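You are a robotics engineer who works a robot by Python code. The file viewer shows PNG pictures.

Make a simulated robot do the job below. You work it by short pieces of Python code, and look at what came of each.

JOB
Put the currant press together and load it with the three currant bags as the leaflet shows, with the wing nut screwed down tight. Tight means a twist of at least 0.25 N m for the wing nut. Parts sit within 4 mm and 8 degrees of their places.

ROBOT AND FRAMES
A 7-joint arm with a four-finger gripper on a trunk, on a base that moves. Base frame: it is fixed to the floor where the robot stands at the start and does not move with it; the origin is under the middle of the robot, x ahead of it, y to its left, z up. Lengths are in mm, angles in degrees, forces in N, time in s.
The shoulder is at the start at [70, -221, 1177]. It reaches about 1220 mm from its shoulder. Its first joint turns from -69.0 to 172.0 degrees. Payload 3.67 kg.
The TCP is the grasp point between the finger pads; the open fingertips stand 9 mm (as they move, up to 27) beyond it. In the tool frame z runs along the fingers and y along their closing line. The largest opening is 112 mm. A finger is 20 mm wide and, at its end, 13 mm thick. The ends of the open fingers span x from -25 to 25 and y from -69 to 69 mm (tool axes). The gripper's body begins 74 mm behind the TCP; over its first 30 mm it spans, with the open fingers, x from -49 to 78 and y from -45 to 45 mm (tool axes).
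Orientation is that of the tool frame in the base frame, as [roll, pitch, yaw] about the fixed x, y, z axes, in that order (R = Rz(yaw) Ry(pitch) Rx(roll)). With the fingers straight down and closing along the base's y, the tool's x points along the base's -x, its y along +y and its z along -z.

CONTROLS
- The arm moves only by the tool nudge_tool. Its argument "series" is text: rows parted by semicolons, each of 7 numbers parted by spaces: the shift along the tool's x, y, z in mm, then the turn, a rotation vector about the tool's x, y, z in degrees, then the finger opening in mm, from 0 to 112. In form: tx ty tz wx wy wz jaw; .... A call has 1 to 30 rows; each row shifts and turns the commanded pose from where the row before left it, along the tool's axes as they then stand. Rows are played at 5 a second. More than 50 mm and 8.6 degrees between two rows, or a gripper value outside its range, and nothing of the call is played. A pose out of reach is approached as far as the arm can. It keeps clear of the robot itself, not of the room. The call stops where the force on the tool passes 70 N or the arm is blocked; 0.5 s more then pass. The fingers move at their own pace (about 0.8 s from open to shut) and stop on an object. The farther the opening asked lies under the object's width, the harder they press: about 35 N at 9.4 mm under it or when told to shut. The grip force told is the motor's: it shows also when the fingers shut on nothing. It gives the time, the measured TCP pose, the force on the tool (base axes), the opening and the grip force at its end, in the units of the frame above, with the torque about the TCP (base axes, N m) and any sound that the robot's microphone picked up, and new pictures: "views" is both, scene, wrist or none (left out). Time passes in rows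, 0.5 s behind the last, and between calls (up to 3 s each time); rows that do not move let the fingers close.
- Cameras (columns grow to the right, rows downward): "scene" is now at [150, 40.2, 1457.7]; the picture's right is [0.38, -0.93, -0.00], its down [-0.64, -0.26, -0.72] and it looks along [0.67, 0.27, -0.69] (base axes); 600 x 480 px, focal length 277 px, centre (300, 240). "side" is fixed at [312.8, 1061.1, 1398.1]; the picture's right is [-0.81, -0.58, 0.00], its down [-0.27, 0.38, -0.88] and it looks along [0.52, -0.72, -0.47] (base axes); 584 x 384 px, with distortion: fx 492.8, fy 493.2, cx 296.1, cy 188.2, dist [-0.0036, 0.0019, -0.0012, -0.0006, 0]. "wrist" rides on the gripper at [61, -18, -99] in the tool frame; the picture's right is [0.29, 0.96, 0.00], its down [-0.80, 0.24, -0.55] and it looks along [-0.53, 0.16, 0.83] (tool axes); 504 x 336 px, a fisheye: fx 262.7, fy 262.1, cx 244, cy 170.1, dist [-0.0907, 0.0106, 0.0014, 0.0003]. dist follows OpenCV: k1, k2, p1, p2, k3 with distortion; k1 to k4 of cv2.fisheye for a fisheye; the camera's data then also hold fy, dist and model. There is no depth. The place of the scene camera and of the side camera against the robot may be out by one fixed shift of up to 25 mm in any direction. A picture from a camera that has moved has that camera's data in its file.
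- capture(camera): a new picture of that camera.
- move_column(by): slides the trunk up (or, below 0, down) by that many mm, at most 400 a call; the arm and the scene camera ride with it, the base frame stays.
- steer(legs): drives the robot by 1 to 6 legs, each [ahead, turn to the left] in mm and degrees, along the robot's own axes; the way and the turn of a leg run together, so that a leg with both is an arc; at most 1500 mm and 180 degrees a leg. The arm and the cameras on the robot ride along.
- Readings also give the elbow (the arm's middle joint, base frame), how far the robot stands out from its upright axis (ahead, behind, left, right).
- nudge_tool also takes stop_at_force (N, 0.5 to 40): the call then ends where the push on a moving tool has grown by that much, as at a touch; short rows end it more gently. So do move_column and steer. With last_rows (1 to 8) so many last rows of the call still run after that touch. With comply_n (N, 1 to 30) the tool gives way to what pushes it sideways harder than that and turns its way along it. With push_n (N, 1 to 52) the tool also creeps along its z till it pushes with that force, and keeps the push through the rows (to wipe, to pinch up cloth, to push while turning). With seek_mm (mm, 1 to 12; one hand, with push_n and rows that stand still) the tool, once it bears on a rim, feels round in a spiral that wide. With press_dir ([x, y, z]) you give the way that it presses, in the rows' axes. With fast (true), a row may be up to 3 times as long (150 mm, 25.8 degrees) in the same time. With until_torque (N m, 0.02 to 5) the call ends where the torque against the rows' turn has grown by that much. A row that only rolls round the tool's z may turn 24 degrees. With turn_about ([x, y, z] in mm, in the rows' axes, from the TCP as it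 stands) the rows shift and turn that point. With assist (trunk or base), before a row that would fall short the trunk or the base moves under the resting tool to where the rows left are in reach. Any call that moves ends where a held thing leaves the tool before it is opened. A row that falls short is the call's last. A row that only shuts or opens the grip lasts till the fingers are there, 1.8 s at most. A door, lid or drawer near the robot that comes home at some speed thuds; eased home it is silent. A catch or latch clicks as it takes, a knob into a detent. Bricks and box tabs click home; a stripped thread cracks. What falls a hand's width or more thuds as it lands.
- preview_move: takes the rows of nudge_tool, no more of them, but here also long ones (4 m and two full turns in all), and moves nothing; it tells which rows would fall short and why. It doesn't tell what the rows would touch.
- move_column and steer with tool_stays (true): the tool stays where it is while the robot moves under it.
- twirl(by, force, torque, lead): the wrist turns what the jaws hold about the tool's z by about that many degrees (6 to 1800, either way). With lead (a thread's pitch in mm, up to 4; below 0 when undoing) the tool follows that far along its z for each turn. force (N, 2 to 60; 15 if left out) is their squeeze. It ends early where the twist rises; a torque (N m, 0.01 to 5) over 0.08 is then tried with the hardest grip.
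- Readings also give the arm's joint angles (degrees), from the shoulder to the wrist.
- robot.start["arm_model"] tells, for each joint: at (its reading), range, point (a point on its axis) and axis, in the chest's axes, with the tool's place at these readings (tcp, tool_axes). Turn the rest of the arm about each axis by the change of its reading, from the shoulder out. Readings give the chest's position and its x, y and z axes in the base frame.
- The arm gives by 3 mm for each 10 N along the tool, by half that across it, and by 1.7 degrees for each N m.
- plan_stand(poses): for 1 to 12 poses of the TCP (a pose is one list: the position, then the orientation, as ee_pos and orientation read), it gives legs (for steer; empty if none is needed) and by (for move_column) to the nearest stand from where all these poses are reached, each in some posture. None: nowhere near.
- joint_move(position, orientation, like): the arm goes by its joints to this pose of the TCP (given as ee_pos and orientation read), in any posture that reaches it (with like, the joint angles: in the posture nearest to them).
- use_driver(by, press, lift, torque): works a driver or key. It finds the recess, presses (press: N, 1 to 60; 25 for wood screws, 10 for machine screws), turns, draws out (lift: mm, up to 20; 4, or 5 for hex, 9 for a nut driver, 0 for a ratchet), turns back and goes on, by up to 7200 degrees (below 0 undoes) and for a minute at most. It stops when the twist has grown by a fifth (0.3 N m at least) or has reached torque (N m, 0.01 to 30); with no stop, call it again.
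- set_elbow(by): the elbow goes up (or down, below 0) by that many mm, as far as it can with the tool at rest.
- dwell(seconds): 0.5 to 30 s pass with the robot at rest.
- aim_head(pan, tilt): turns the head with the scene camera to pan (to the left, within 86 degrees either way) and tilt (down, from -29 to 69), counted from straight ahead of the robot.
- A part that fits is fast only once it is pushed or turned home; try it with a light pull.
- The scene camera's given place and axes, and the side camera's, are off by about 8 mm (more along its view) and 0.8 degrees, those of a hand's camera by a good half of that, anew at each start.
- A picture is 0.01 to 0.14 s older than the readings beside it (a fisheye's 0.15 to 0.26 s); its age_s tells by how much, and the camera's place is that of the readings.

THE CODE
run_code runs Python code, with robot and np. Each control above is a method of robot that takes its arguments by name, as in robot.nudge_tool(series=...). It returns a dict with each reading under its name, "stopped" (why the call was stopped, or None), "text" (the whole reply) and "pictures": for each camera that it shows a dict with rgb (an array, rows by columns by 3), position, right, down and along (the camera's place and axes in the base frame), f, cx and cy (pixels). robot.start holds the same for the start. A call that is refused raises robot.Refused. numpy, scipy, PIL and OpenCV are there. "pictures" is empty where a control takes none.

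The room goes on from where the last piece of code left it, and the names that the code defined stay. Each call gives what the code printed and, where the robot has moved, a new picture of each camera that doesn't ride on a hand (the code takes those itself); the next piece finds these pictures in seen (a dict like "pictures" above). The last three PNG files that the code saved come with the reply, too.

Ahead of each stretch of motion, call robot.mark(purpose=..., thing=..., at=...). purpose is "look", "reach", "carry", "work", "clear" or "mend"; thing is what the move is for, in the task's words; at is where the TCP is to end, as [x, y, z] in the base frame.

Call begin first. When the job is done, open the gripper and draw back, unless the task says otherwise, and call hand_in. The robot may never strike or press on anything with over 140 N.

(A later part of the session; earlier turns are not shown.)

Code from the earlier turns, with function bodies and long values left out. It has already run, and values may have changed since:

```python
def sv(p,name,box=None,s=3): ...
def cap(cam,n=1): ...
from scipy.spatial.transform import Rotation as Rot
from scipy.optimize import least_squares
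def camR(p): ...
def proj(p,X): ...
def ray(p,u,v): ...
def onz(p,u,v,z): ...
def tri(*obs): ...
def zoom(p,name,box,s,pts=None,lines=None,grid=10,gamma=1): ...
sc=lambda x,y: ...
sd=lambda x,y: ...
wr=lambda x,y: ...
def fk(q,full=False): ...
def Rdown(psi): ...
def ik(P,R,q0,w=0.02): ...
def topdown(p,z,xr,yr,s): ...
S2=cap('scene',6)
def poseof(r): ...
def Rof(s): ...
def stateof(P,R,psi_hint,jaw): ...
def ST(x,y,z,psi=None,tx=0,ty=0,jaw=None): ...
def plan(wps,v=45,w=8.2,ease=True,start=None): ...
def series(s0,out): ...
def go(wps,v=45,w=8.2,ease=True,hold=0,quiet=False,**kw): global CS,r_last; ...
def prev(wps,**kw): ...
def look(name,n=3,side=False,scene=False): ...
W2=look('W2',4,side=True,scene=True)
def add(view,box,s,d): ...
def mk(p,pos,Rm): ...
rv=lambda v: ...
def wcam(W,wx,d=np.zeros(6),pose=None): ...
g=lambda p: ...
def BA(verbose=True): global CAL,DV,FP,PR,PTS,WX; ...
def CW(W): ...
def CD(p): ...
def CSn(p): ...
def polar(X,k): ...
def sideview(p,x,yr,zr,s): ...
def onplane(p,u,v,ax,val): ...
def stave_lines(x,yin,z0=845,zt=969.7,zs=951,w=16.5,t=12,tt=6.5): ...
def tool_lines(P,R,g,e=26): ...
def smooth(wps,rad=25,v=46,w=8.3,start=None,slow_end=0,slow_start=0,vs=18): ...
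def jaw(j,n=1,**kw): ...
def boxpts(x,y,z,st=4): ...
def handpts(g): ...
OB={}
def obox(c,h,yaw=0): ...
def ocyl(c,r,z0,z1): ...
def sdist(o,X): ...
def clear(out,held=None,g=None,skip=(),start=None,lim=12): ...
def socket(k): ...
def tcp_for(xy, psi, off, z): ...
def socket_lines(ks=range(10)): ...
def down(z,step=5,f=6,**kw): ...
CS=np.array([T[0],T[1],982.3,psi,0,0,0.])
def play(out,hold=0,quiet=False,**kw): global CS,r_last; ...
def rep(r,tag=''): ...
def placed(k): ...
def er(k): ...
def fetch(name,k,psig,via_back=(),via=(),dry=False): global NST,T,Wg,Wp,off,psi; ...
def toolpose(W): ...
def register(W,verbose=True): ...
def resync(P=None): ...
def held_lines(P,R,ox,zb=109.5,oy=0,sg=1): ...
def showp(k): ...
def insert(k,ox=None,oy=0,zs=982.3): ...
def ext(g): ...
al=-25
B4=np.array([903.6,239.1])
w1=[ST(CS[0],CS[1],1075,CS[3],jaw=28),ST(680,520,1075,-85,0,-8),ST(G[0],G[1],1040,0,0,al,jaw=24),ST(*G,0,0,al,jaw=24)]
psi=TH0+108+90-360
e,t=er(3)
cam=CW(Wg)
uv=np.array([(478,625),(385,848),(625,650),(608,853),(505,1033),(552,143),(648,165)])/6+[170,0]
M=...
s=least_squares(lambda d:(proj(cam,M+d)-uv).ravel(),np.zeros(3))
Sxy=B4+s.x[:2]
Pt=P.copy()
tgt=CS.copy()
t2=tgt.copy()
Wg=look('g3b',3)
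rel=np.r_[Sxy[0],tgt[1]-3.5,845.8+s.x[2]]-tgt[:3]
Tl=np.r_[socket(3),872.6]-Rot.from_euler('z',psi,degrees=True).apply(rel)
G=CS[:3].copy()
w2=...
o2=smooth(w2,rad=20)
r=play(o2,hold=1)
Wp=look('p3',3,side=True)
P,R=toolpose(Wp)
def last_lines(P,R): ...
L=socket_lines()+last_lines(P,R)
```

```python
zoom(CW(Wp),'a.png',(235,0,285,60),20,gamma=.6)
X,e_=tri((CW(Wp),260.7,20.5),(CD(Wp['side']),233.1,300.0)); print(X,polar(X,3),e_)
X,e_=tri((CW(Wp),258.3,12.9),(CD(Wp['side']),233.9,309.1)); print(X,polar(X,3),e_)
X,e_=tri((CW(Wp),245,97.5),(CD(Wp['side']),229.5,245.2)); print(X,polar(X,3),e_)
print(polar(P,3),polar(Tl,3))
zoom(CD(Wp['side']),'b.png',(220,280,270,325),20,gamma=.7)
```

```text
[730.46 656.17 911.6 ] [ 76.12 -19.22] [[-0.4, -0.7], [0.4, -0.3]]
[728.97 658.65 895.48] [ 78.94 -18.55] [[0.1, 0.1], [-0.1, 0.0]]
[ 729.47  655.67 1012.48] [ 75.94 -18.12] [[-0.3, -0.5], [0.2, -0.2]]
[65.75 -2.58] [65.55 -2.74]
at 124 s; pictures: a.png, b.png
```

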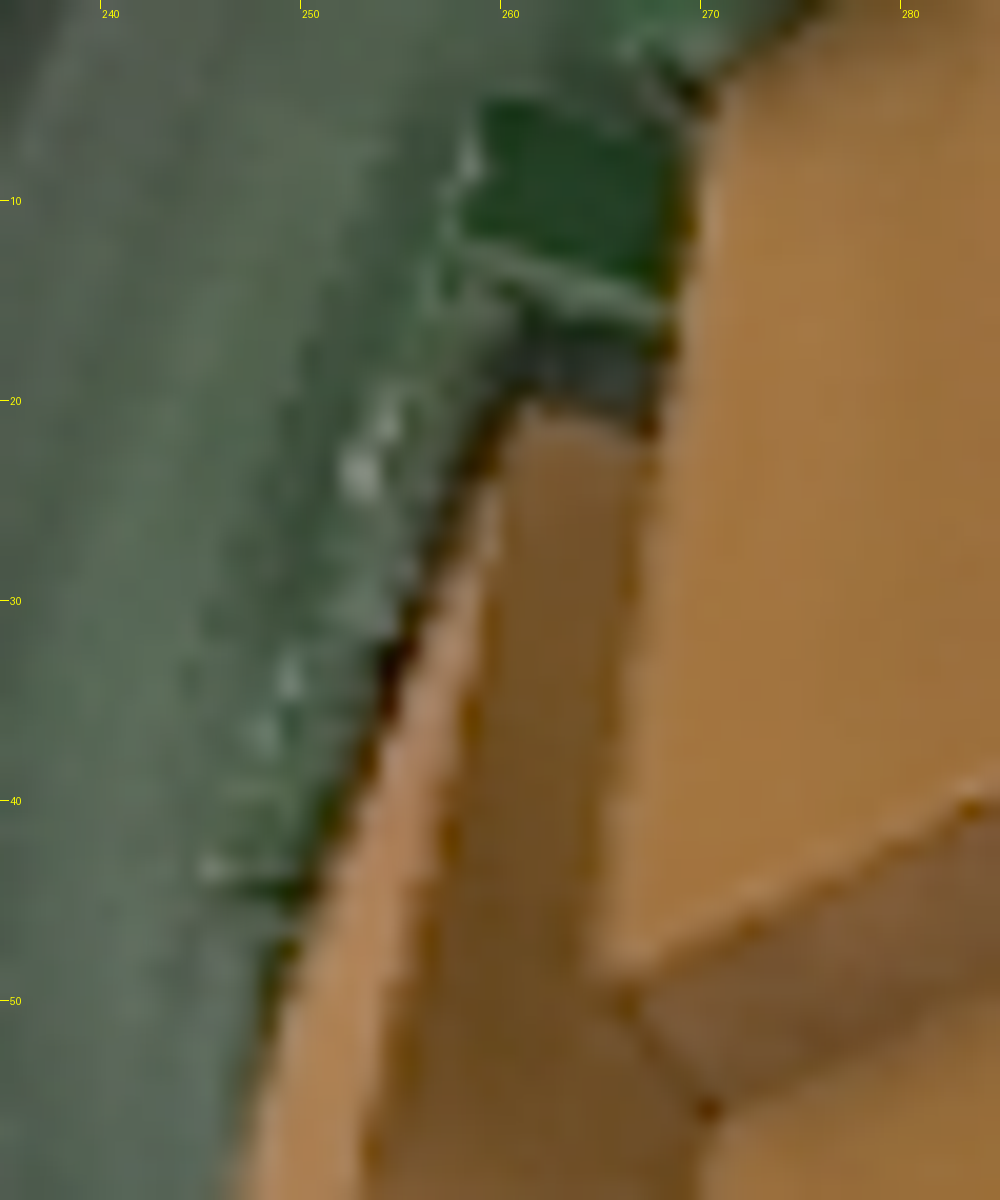

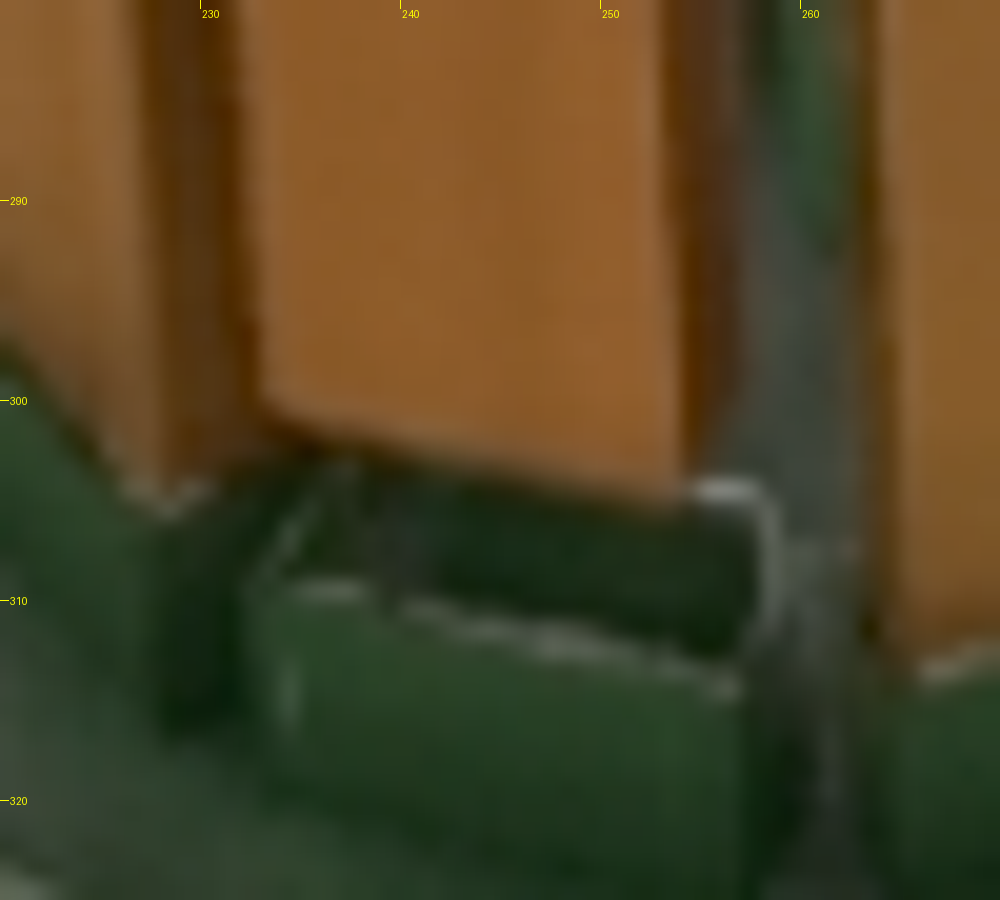

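```python
CS[:3]=P
e,t=er(3); xy=CS[:2]+1.9*t
out=[np.r_[xy,z,CS[3:]] for z in np.linspace(CS[2],CS[2]-35,9)[1:]]
r=play(out,stop_at_force=5)
Wq=look('q3',3,side=True)
zoom(CD(Wq['side']),'b.png',(195,205,335,340),9,gamma=.7)
```

```text
t 126.0 stopped in row 8: the force on the tool changed by as much a | meas [ 717.   640.4 1016.4 -162.     0.1  -25.     8.4] d [ 1.1 -0.3  0.   0.3  0.1 -0. ] F [0.2, -0.2, 1.1] T [-0.06, 0.12, -0.03] grip 34.8 J [116, -1, 62, 88, 142, 80, 52]
at 126 s; pictures: scene, side, b.png
```

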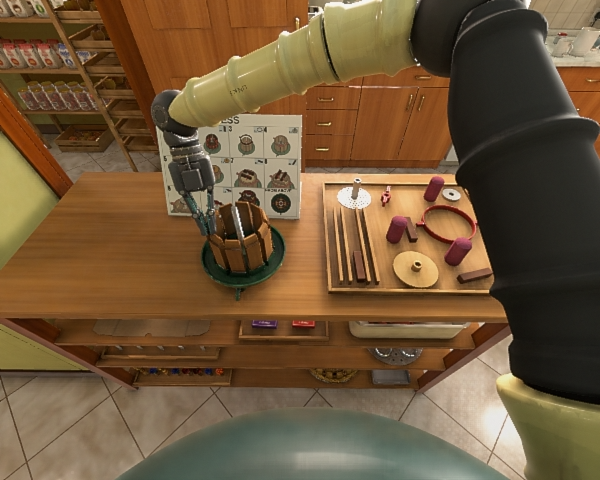

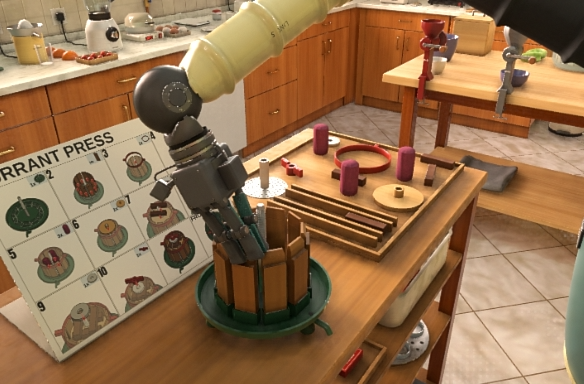

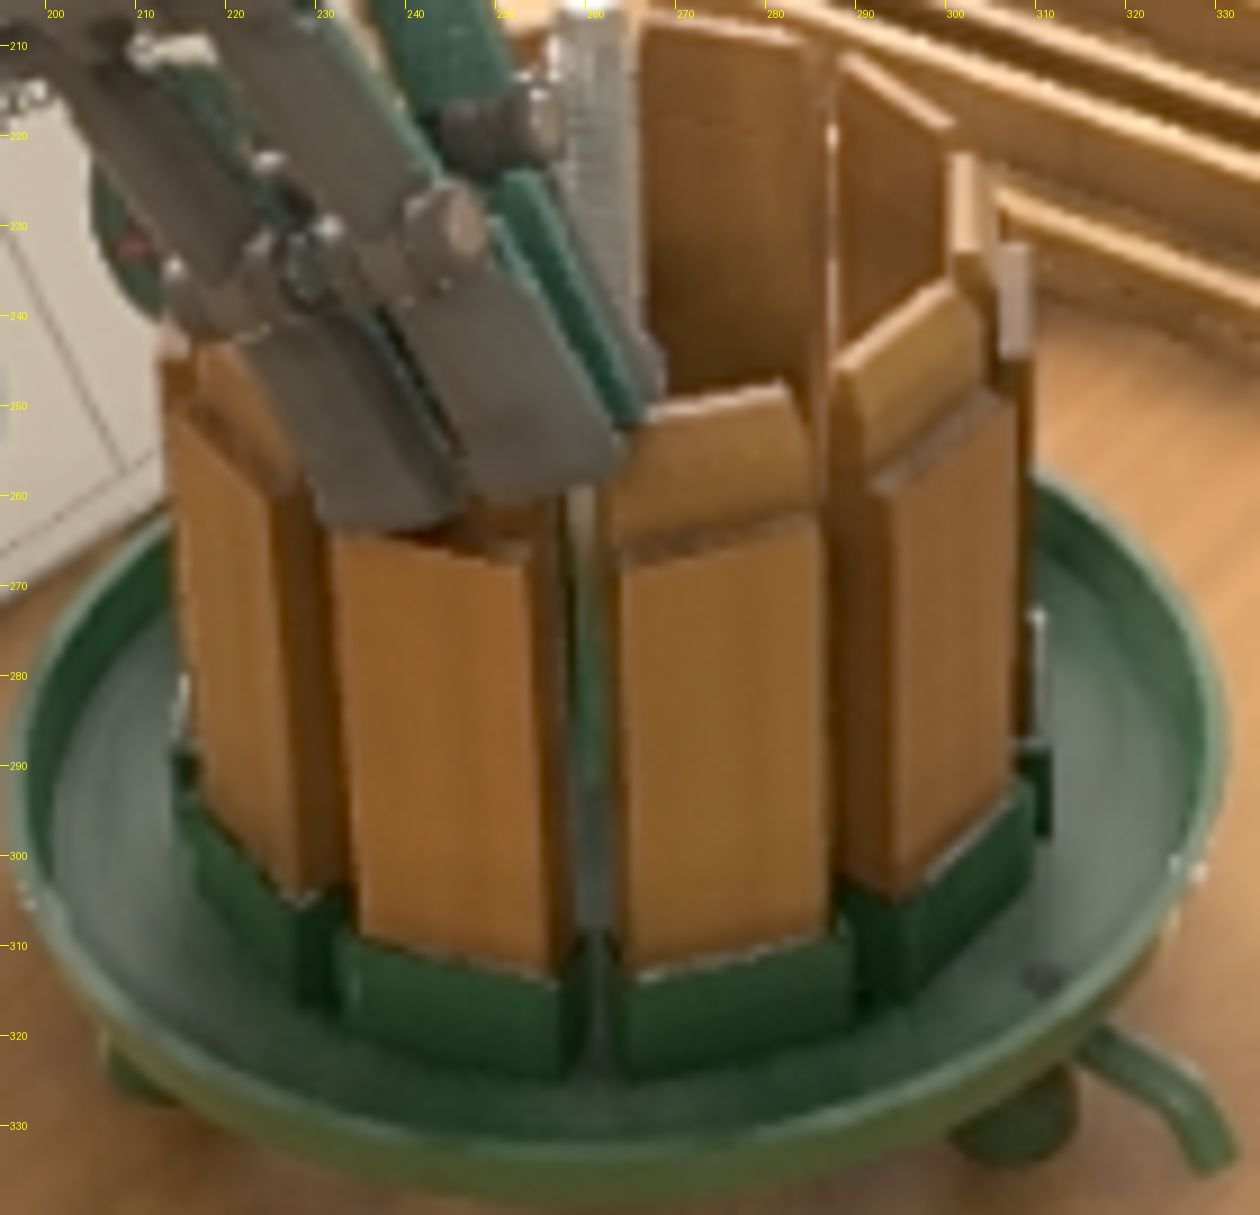

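```python
placed(3)
Dn=CD(cap('side',6)); Sn=CSn(W2['scene'])
print(W2['scene']['position'],S2['position'])
zoom(Dn,'a.png',(235,115,455,225),7)
zoom(CAL['S2'],'b.png',(375,170,495,275),12)
zoom(CAL['S0'],'c.png',(325,185,450,315),11)
```

```text
[ 273.2  413.7 1446.8] [ 273.1  413.7 1446.8]
at 126 s; pictures: a.png, b.png, c.png
```

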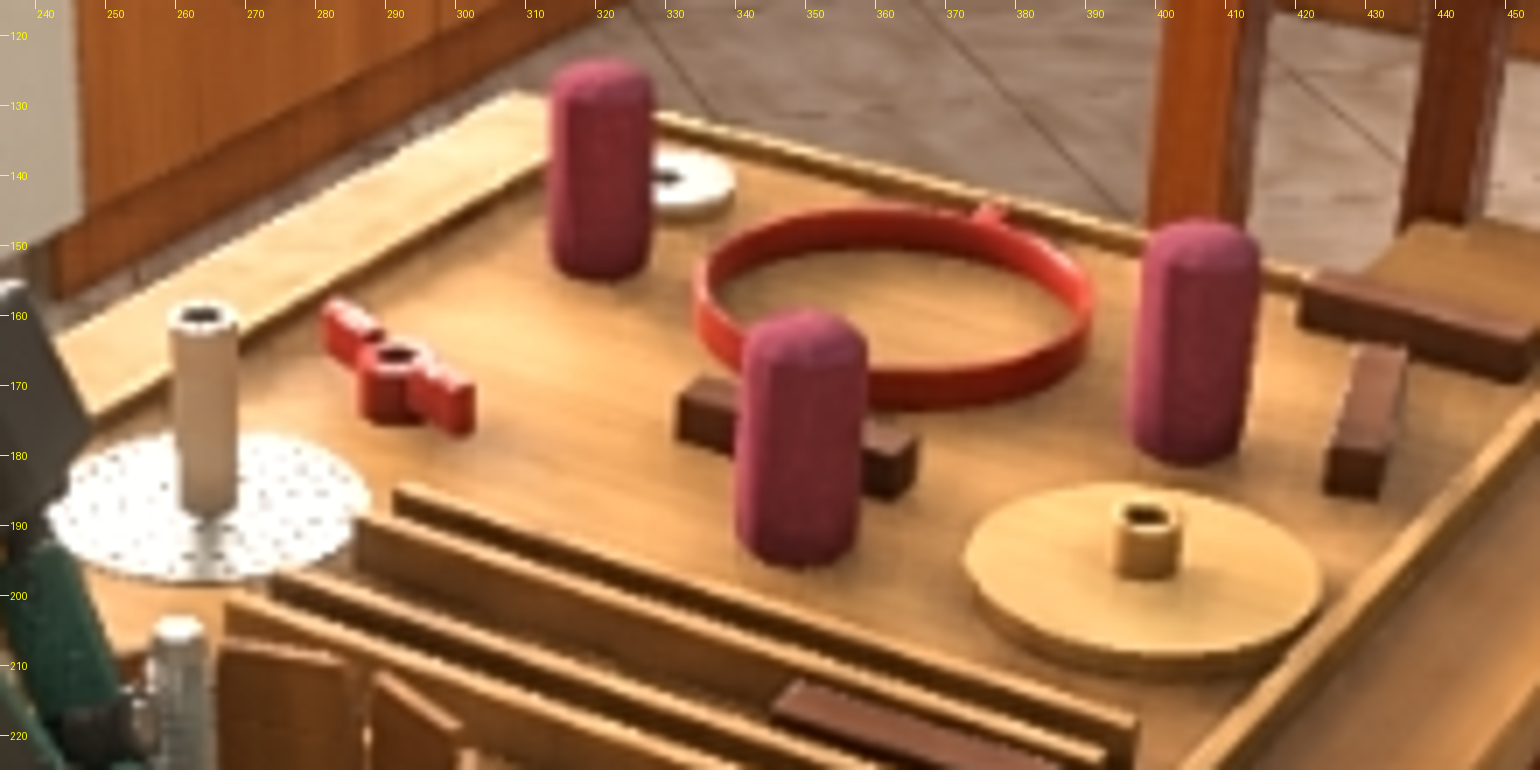

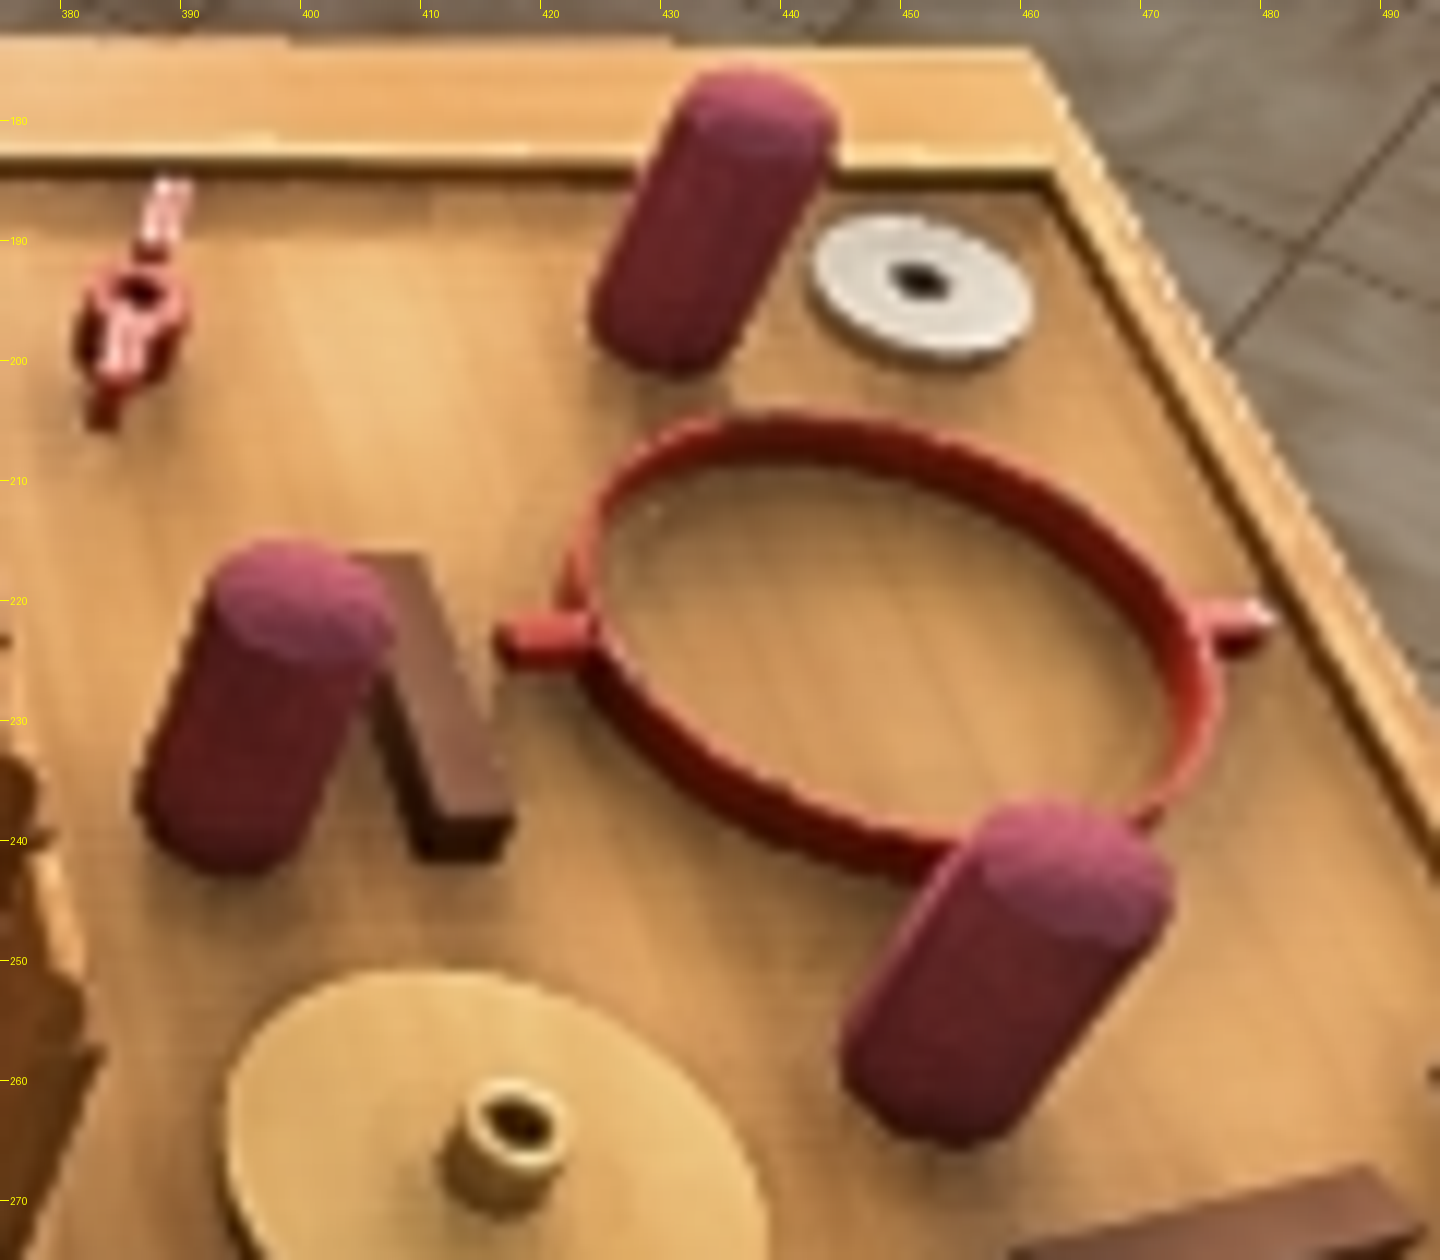

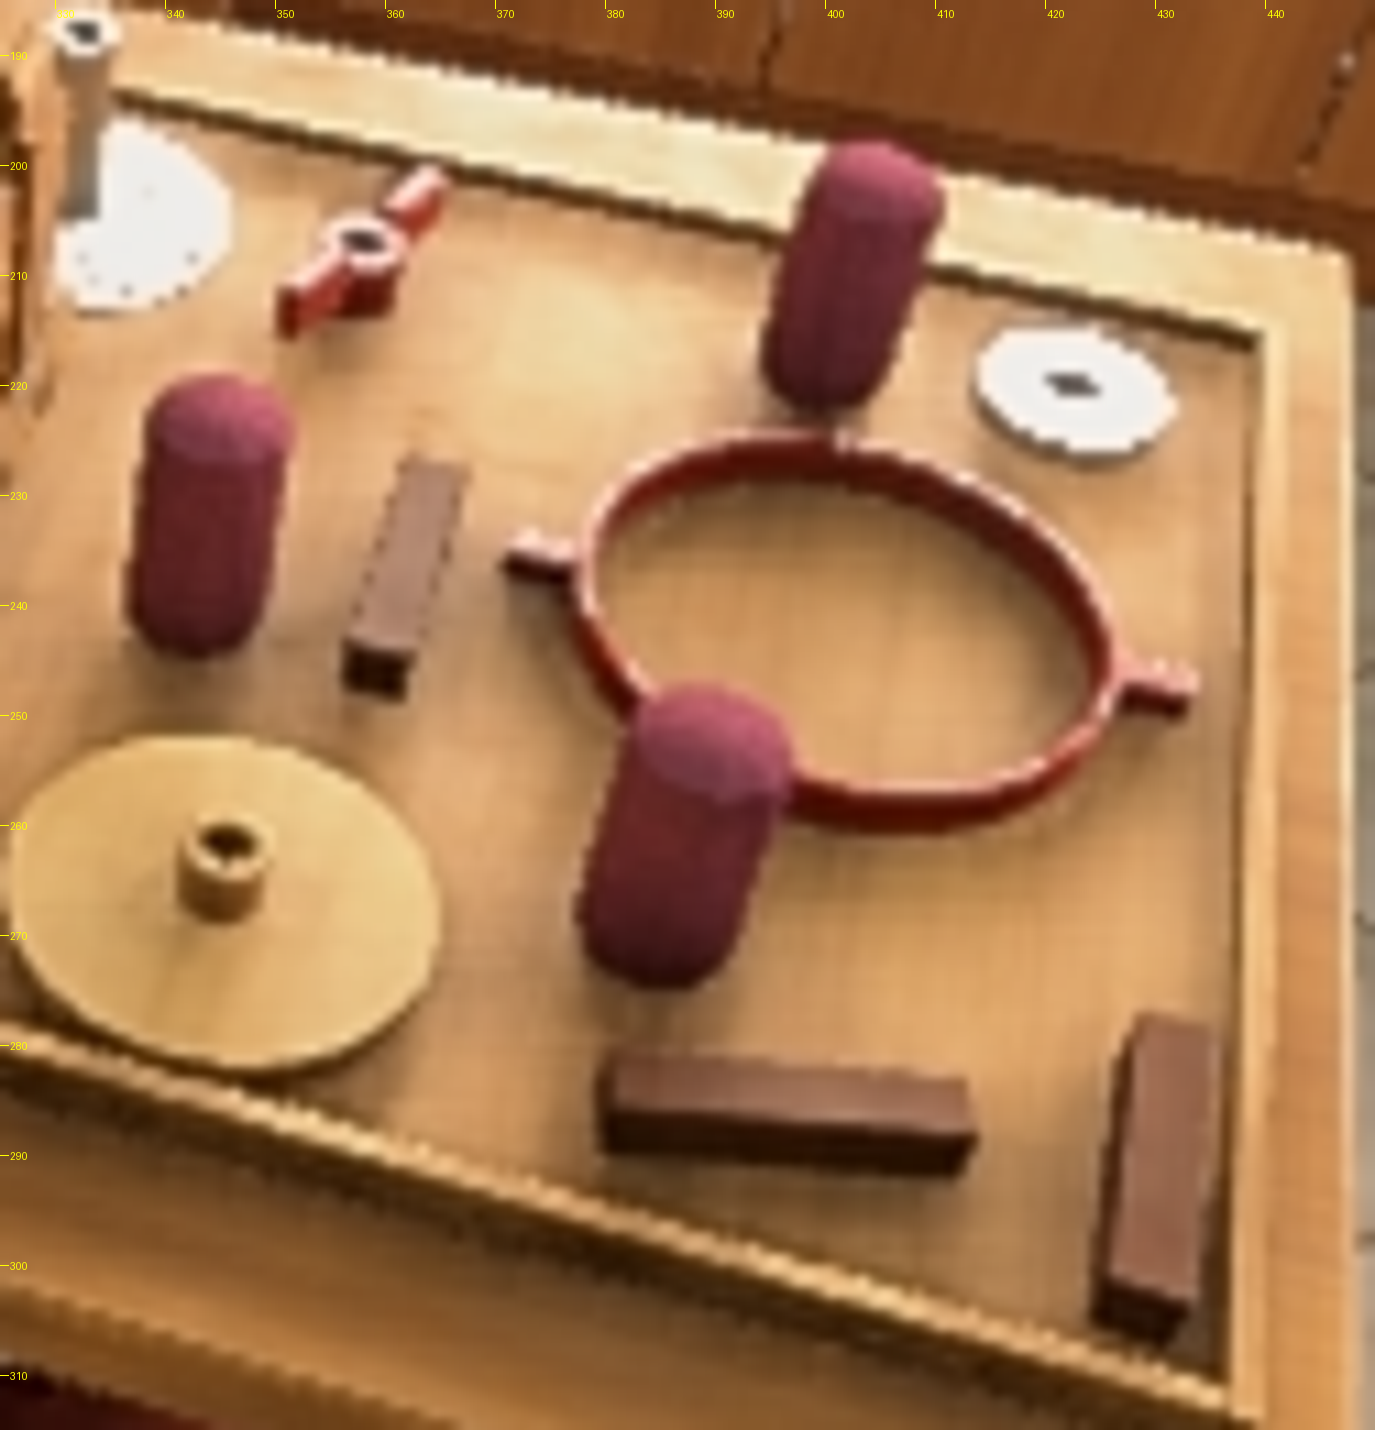

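```python
d_=lambda x,y:(Dn,235+x/7,115+y/7)
s2=lambda x,y:(CAL['S2'],375+x/12,170+y/12)
s2b=lambda x,y:(CAL['S2'],315+x/6.5,165+y/6.5)
s0_=lambda x,y:(CAL['S0'],325+x/11,185+y/11)
for n,o in dict(lugL_end=(s2(503,632),s0_(507,543)),lugR_end=(s2(1268,613),s0_(1197,683),d_(993,207)),
 bagM=(s2(302,585),s0_(220,405),d_(808,328)),bagF=(s2(760,100),s0_(880,170),d_(603,73)),bagN=(s2(1075,858),s0_(715,725),d_(1202,238)),
 b2_nl=(s2(440,817),s0_(350,647),d_(893,450)),b2_nr=(s2(513,817),s0_(413,655),d_(918,435)),b2_fr=(s2(420,555),s0_(470,463),d_(703,377)),b2_bot=(s2(420,860),s0_(343,690),d_(888,500)),
 b3_ln=(s2b(967,745),s0_(610,1100),d_(1385,455)),b3_lf=(s2b(940,708),s0_(615,1050),d_(1330,452)),b3_rn=(s2b(1160,697),s0_(978,1133),d_(1407,348)),b3_rf=(s2b(1130,663),s0_(968,1082),d_(1355,343)),
 b4_nl=(s2b(1277,770),s0_(1112,1283),d_(1527,347)),b4_fl=(s2b(1183,588),s0_(1138,1015),d_(1303,287)),
 nutF=(s2(177,180),s0_(437,170),d_(333,300)),nutN=(s2(117,372),s0_(288,293),d_(462,390)),nutC=(s2(138,291),s0_(363,241),d_(396,355))).items():
    X,e_=tri(*o); print(n,X,np.abs(e_).max())
def circ(c,r,z,n=60): a=np.linspace(0,2*np.pi,n+1); return np.stack([c[0]+r*np.cos(a),c[1]+r*np.sin(a),np.full(n+1,z)],1)
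# hoop top edge
pts=[s0_(*p) for p in [(590,580),(625,490),(700,447),(800,435),(900,450),(1000,495),(1080,580),(1118,680),(1075,745),(1000,783),(900,795),(810,780),(620,665)]]+[s2(*p) for p in [(590,570),(620,480),(700,427),(790,413),(900,427),(1050,490),(1160,585),(1213,700),(1185,785),(900,835),(780,797),(670,720)]]+[d_(*p) for p in [(702,290),(740,240),(820,213),(900,205),(1040,243),(1088,300),(1050,345),(960,370),(880,370)]]
def fh(x): return [np.linalg.norm(onz(p,u,v,x[3])[:2]-x[:2])-x[2] for p,u,v in pts]
s=least_squares(fh,[880,-20,75,862]); print('hoop',s.x,np.std(s.fun)); HC=s.x
for n,o in dict(hoop_bot_far=d_(900,245),hoop_bot_near=d_(900,410)).items(): print(n,[ (z,round(np.linalg.norm(onz(*o,z)[:2]-HC[:2]),1)) for z in (843,845,847)])
L=[circ(HC,HC[2],HC[3]),circ(HC,HC[2],845.5),circ(PTS['str'],60,848),circ(PTS['str'],12.5,920),circ(PTS['hub'],60,855),circ(PTS['hub'],60,845.5),circ(PTS['hub'],11,875),circ(PTS['wash'],30,852)]
zoom(Dn,'a.png',(235,115,455,225),7,lines=L)
```

```text
lugL_end [872.15  74.13 856.41] 0.1
lugR_end [ 884.42 -122.61  856.66] 0.2
bagM [815.43 156.62 928.81] 0.3
bagF [999.39  -2.42 927.87] 0.2
bagN [741.28   8.27 926.33] 0.5
b2_nl [804.64 107.52 863.34] 0.7
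b2_nr [805.35  89.89 863.28] 0.4
b2_fr [893.59  91.76 863.3 ] 0.4
b2_bot [806.15 106.88 844.08] 0.3
b3_ln [665.96   9.24 863.79] 0.5
b3_lf [685.4   10.85 859.97] 0.5
b3_rn [691.2  -77.23 863.06] 0.2
b3_rf [709.36 -73.95 860.83] 0.3
b4_nl [ 658.89 -111.08  860.13] 0.6
b4_fl [ 747.33 -112.35  860.62] 0.3
nutF [1031.45  131.78  872.48] 0.3
nutN [950.88 162.49 870.32] 0.5
nutC [991.03 147.57 866.45] 0.1
hoop [876.33 -23.79  75.38 860.44] 1.608944215721237
hoop_bot_far [(843, np.float64(79.3)), (845, np.float64(74.7)), (847, np.float64(70.1))]
hoop_bot_near [(843, np.float64(73.1)), (845, np.float64(77.1)), (847, np.float64(81.2))]
at 126 s; pictures: a.png
```

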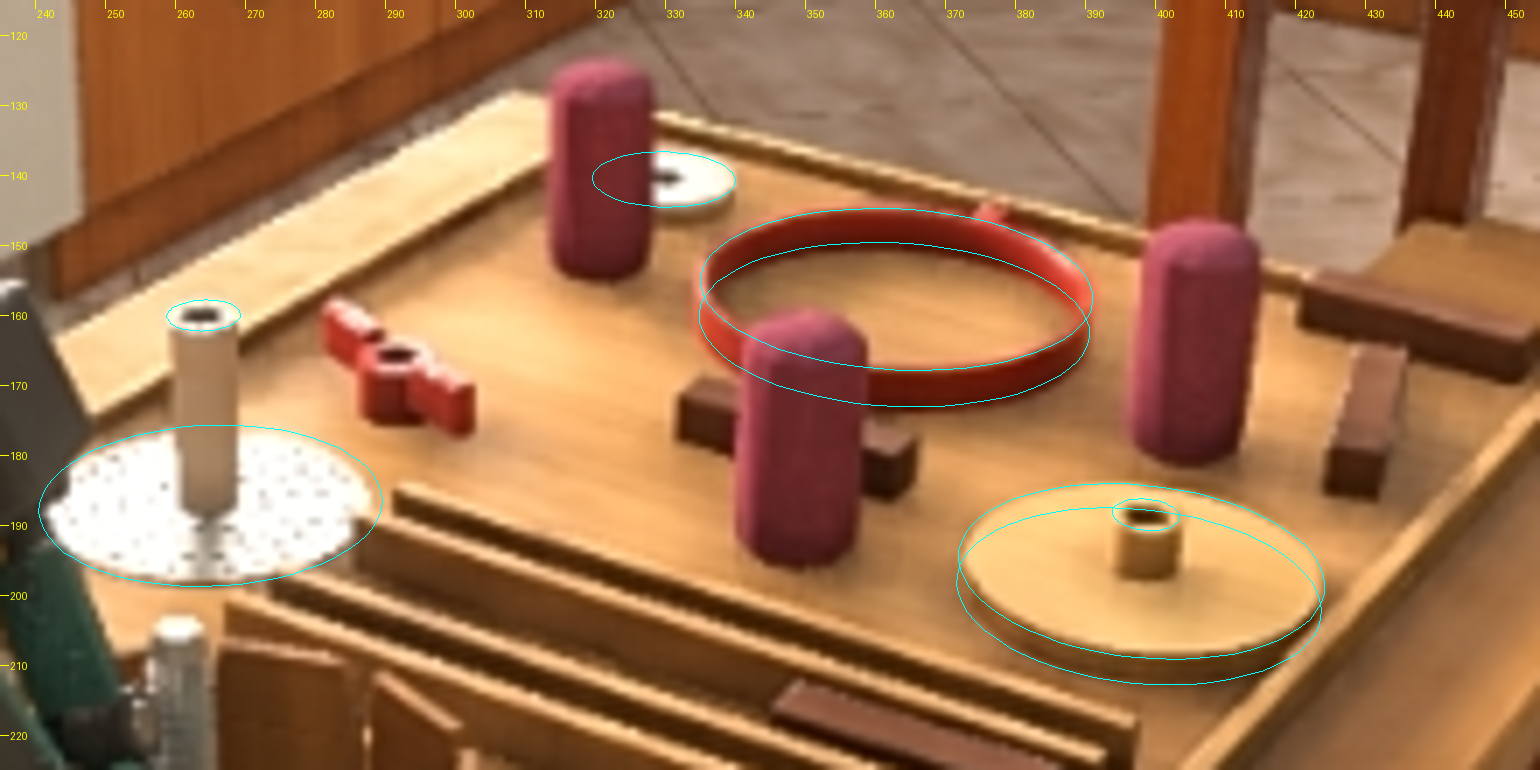

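```python
X,e_=tri(s2(1052,170),s0_(1263,332)); print('tray BR inner',X,e_)
X,e_=tri(s2b(1360,812),s0_(1228,1388)); print('tray FR inner',X,e_)
for k in ('bag1','bag2','bag3'): OB.pop(k)
BAG=dict(M=np.array([815.4,156.6]),F=np.array([999.4,-2.4]),N=np.array([741.3,8.3]))
for k,p in BAG.items(): OB['bag'+k]=ocyl(p,22,845,935)
OB.pop('tray'); OB['rimR']=obox([845,-143,848],[213,4,8]); OB['rimN']=obox([637.5,100,848],[4.5,254,8]); OB['rimF']=obox([1062,100,848],[4.5,254,8]); OB['floor']=obox([845,100,835],[213,254,10])
OB['hoop']=('r',np.array([877,-24.]),73.5,77.5,845,861)
OB['b2']=obox([849.5,99.5,854],[45,9,9]); OB['b3']=obox([688,-33,854],[45,9,9],-74); OB['b4']=obox([703,-121,854],[45,9,9]); OB['plate']=ocyl(PTS['hub'],59,845,855); OB['hub']=ocyl(PTS['hub'],11,845,875)
OB['nut']=obox([991,147.5,858],[44,8,14],-21); OB['washer']=ocyl(PTS['wash'],30,845,852)
hc=np.array([877.3,-24.]); ha=-86.4; al=-20
eo=np.array([np.cos(np.radians(ha)),np.sin(np.radians(ha))])
Rg=Rof([0,0,0,ha,0,al]); G=np.r_[hc+85*eo,847]-Rg@[24.7,0,27]; print(G)
s0=CS.copy(); s0[6]=18
w1=[ST(CS[0],CS[1],1095,CS[3],0,-25,jaw=18),ST(760,480,1100,-140,0,-24),ST(G[0],G[1]+20,985,ha,0,al,jaw=28),ST(G[0],G[1],G[2]+55,ha,0,al,jaw=28),ST(G[0],G[1],G[2]+25,ha,0,al,jaw=28)]
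o1=smooth(w1,rad=28,start=s0); clear(o1,None,24,start=s0,lim=25); clear([np.r_[G,ha,0,al,28]],start=o1[-1])
print(prev(w1))
```

```text
tray BR inner [1069.05 -136.    852.14] [[0.0, -0.0], [-0.0, 0.0]]
tray FR inner [ 647.1  -141.37  851.02] [[0.0, -0.1], [-0.0, 0.1]]
[ 883.51 -122.78  880.82]
rows 22 close: {('hand', 'S3'): (1.7, 0), ('hand', 'S2'): (9.4, 0), ('hand', 'S4'): (10.4, 0), ('hand', 'hoop'): (13.6, 21), ('hand', 'spindle'): (20.1, 2)}
rows 1 close: {('hand', 'rimR'): (1.5, 0), ('hand', 'floor'): (2.1, 0), ('hand', 'hoop'): (3.2, 0)}
every row is in reach
at 126 s; pictures: scene, side
```

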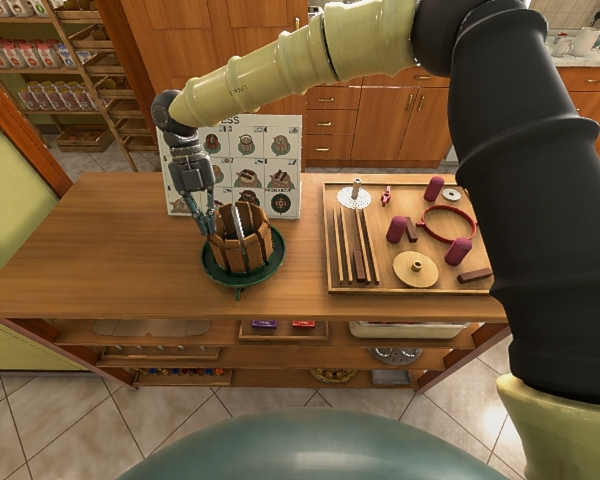

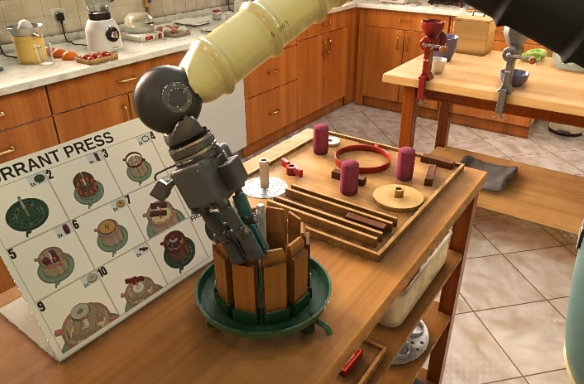

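```python
al=-24; Rg=Rof([0,0,0,ha,0,al]); G=np.r_[hc+86*eo,847]-Rg@[24.7,0,27]
robot.mark(purpose='clear',thing='stave 10',at=[CS[0],CS[1],1095]); resync(); jaw(17,quiet=True)
w1=[ST(CS[0],CS[1],1100,CS[3],0,-25,jaw=18),ST(760,480,1105,-140,0,-24),ST(G[0],G[1]+20,985,ha,0,al,jaw=28),ST(G[0],G[1],G[2]+55,ha,0,al,jaw=28),ST(G[0],G[1],G[2]+25,ha,0,al,jaw=28)]
robot.mark(purpose='reach',thing='hoop',at=list(G))
r=play(smooth(w1,rad=28),hold=1)
Wh=look('h0',3,side=True,scene=True); P,R=toolpose(Wh)
def hoop_lines(hc,ha,z0=845,ri=73.5,ro=77.5):
    e=np.array([np.cos(np.radians(ha)),np.sin(np.radians(ha)),0]); t=np.array([-e[1],e[0],0]); c=np.r_[hc,z0]
    L=[circ(hc,ri,z0+16),circ(hc,ro,z0+16),circ(hc,ri,z0)]
    for s in (1,-1): L.append(np.array([c+s*e*a+t*b+[0,0,12] for a,b in ((77.5,5),(98.5,5),(98.5,-5),(77.5,-5))]))
    return L
zoom(CW(Wh),'a.png',(0,0,504,300),3,lines=hoop_lines(hc,ha))
zoom(CW(Wh),'b.png',(200,20,330,150),9)
zoom(CD(Wh['side']),'c.png',(195,195,335,340),8,gamma=.7)
```

```text
t 131.5  | meas [ 884.5 -122.2  905.4  -86.4   -0.2  -23.8   28. ] d [ 1.1 -0.8 -1.3  0.  -0.2  0.2] F [-0.1, 0.9, -0.5] T [-0.01, -0.02, 0.02] grip 0.0 J [118, 59, 43, 97, 81, 79, -56]
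at 131 s; pictures: scene, side, a.png, b.png, c.png
```

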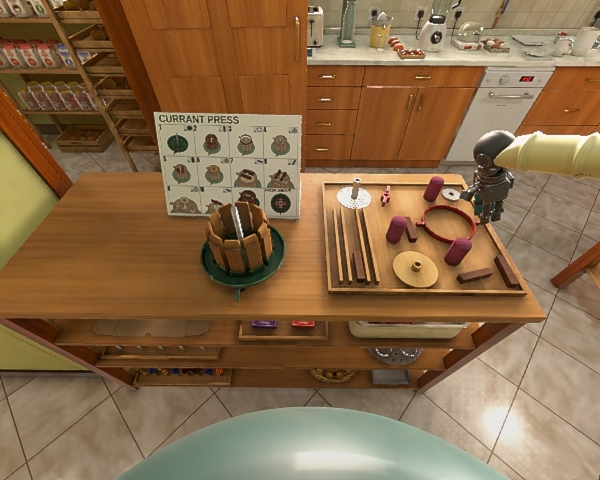

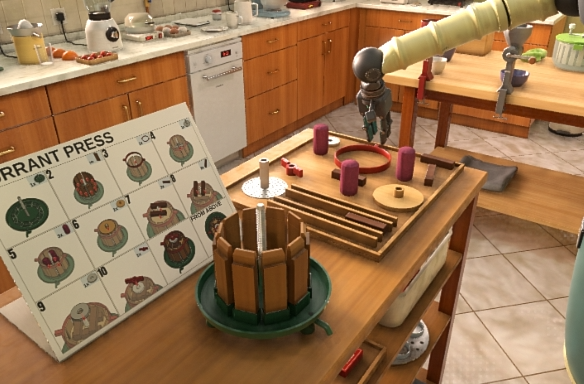

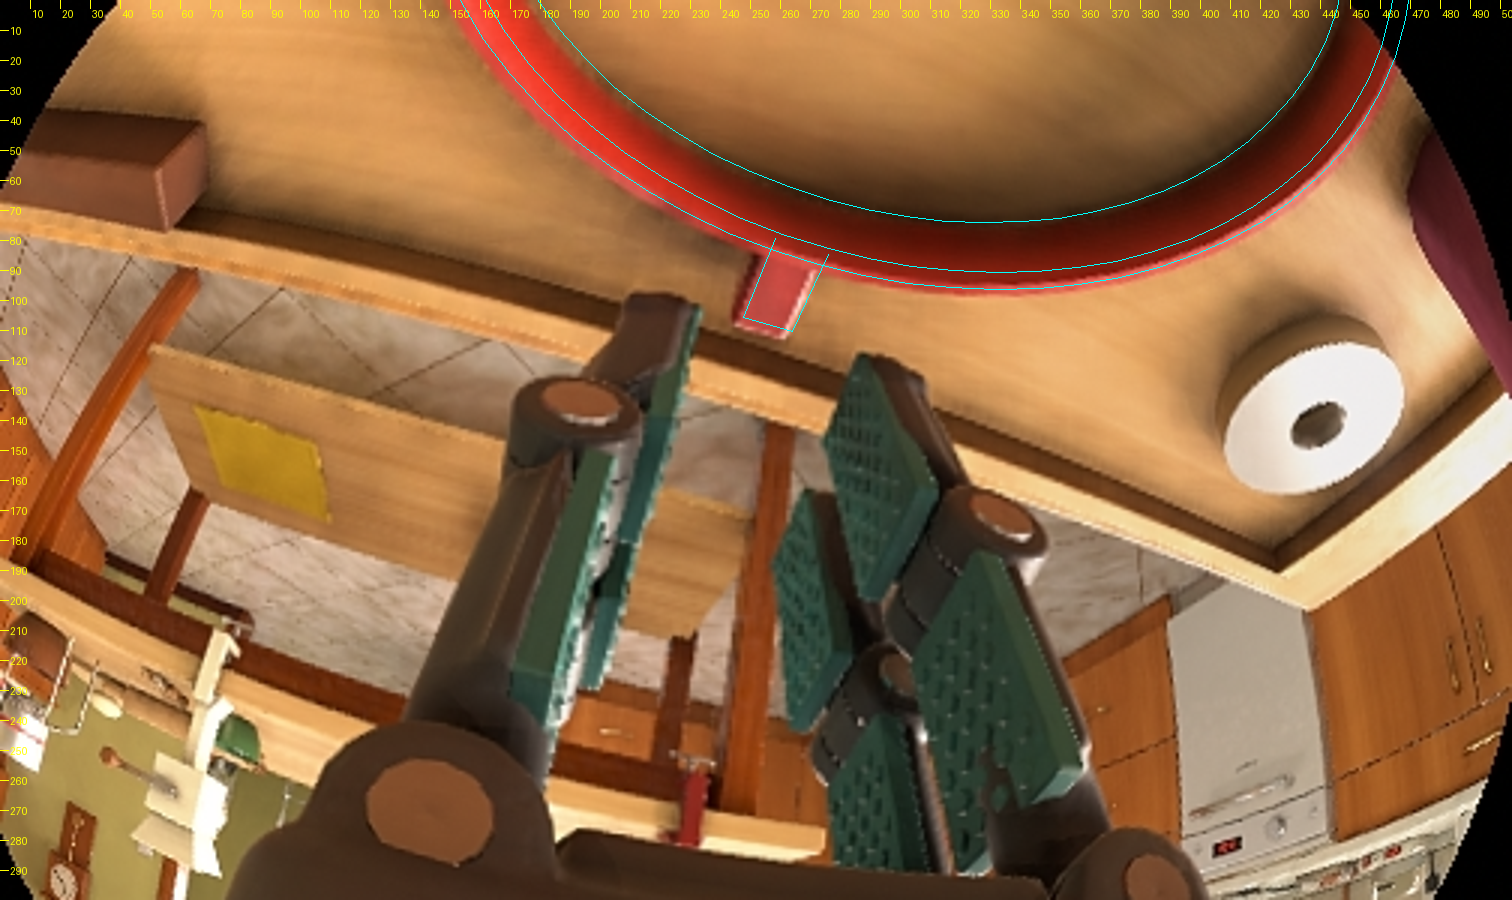

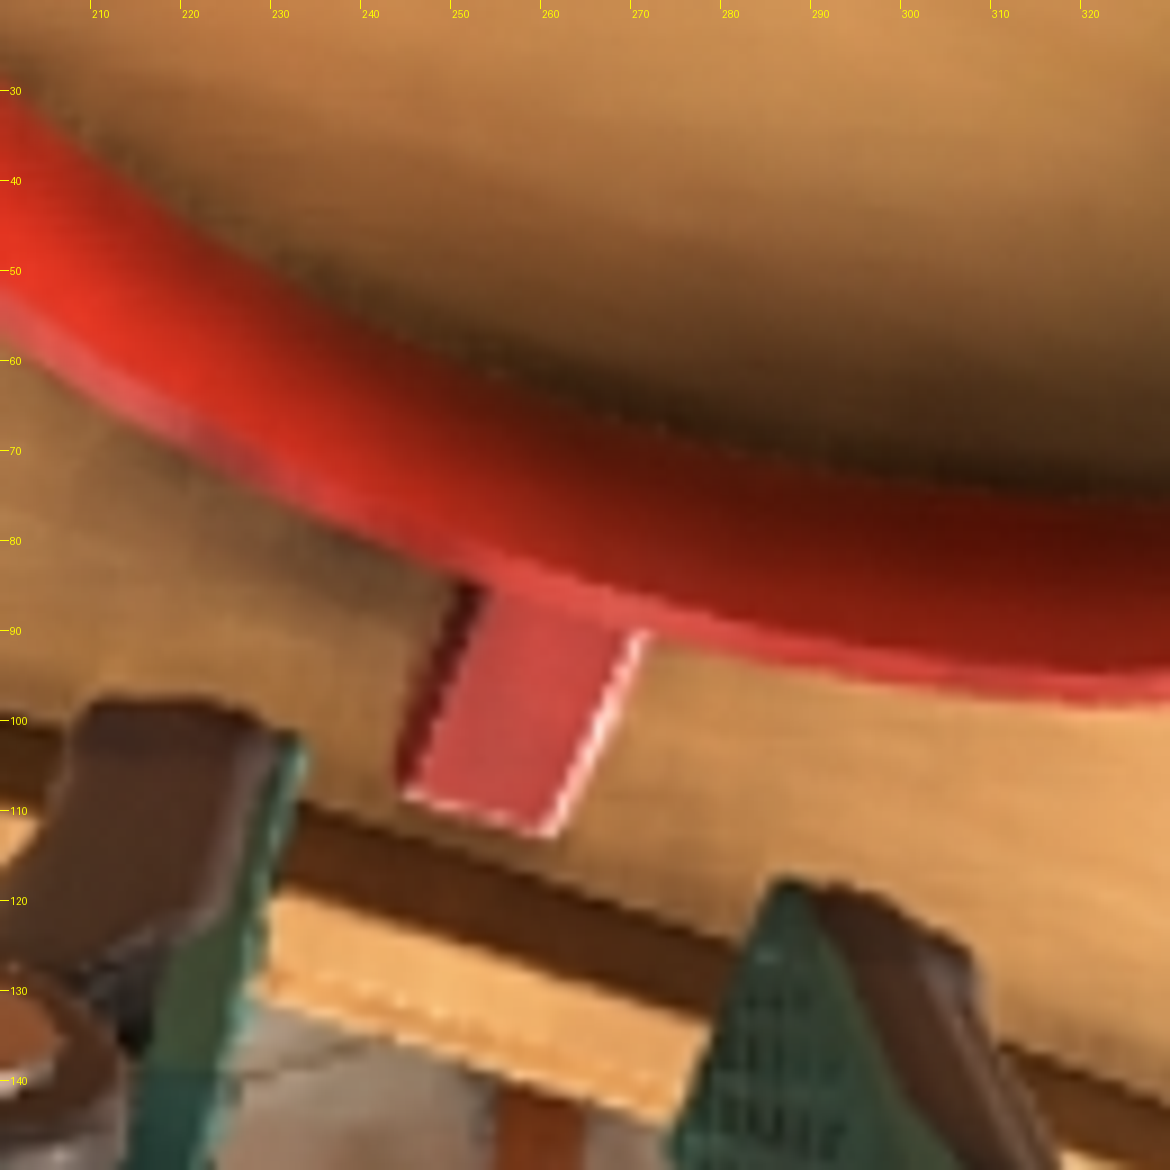

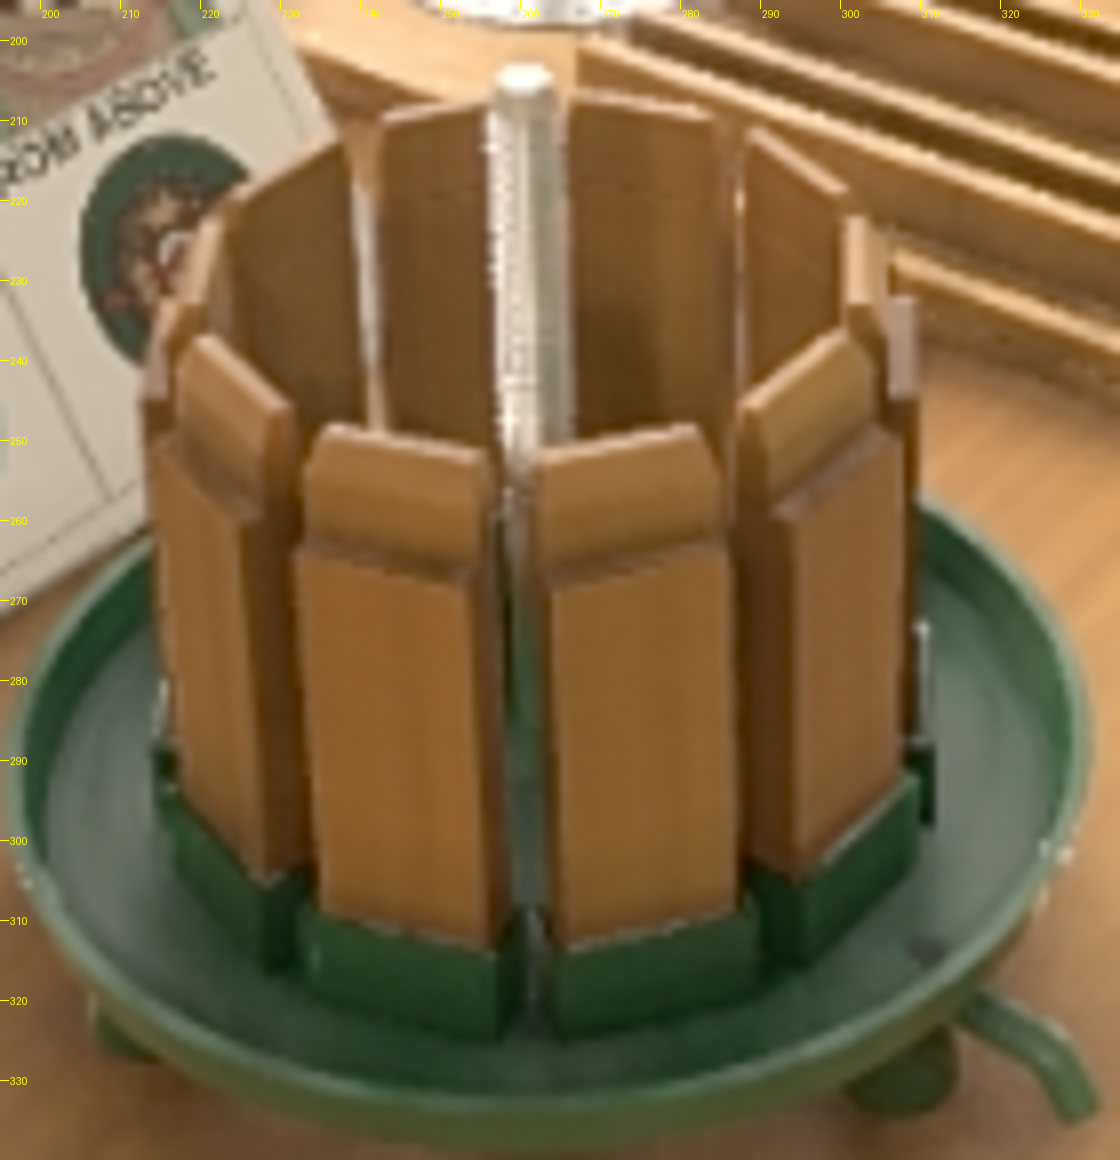

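```python
cam=CW(Wh); b_=lambda x,y:(200+x/9,20+y/9); a_=lambda x,y:(x/3,y/3)
po=[b_(*p) for p in [(0,345),(200,470),(400,552),(700,637),(900,678),(1160,707)]]+[a_(*p) for p in [(447,0),(490,60),(540,108),(1150,267),(1250,222),(1330,165),(1395,80)]]
pi_=[b_(*p) for p in [(0,285),(200,415),(400,510),(700,603),(900,645),(1160,680)]]
pb=[b_(*p) for p in [(0,70),(200,220),(400,340),(600,420),(900,475),(1160,497)]]
def fh(x):
    c=x[:2]; ro,ri,zt,zb=x[2:]
    d=lambda p,z:np.linalg.norm(onz(cam,*p,z)[:2]-c)
    return np.r_[[d(p,zt)-ro for p in po],[d(p,zt)-ri for p in pi_],[d(p,zb)-ri for p in pb],((ro+ri)/2-75.4)*1.5,(zb-845)*.3]
s=least_squares(fh,[877,-24,77.5,73.5,861,845]); print(s.x,np.std(s.fun)); HH=s.x
for z in (HH[4]-3,HH[4]-1):
    Q=np.array([onz(cam,*b_(*p),z) for p in [(402,797),(555,838),(482,590),(652,632)]]); print(z,Q[:,:2].tolist())
    m=Q[:2].mean(0); print('end',m,'r',np.linalg.norm(m[:2]-HH[:2]),'ang',np.degrees(np.arctan2(*(m[:2]-HH[:2])[::-1])),'w',np.linalg.norm(Q[0]-Q[1]))
print('rim',tri((cam,1280/3,571/3),s2(1052,170),s0_(1263,332)))
print('washer',tri((cam,1319/3,424/3),s2(920,282),s0_(1072,384),d_(665,177)))
print('tool',P)
```

```text
[875.85 -23.91  76.44  74.31 864.1  845.97] 0.7517661933044707
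861.0996396147904 [[876.759245569511, -121.70941341833732], [886.8486047011108, -120.87780823326803], [875.5289404523437, -103.69899823339064], [885.7067093924705, -102.39758849869288]]
end [ 881.8  -121.29  861.1 ] r 97.56782219824946 ang -86.50217905556578 w 10.123573226397456
863.0996396147904 [[876.3741886091583, -119.86541431820704], [886.2787775169946, -119.0490386312777], [875.1664145317558, -102.18483063200955], [885.1577941660853, -100.90725410264739]]
end [ 881.33 -119.46  863.1 ] r 95.70642395279057 ang -86.72040005841698 w 9.938176427063672
rim (array([1066.72, -134.46,  855.27]), [[-1.4, -1.7], [0.2, -0.3], [-0.2, -0.4]])
washer (array([1016.71,  -80.1 ,  853.8 ]), [[-0.3, -2.7], [0.1, -0.3], [0.2, -0.0], [-0.0, -0.2]])
tool [ 883.55 -121.84  905.  ]
at 131 s; pictures: none, as the robot has not moved
```

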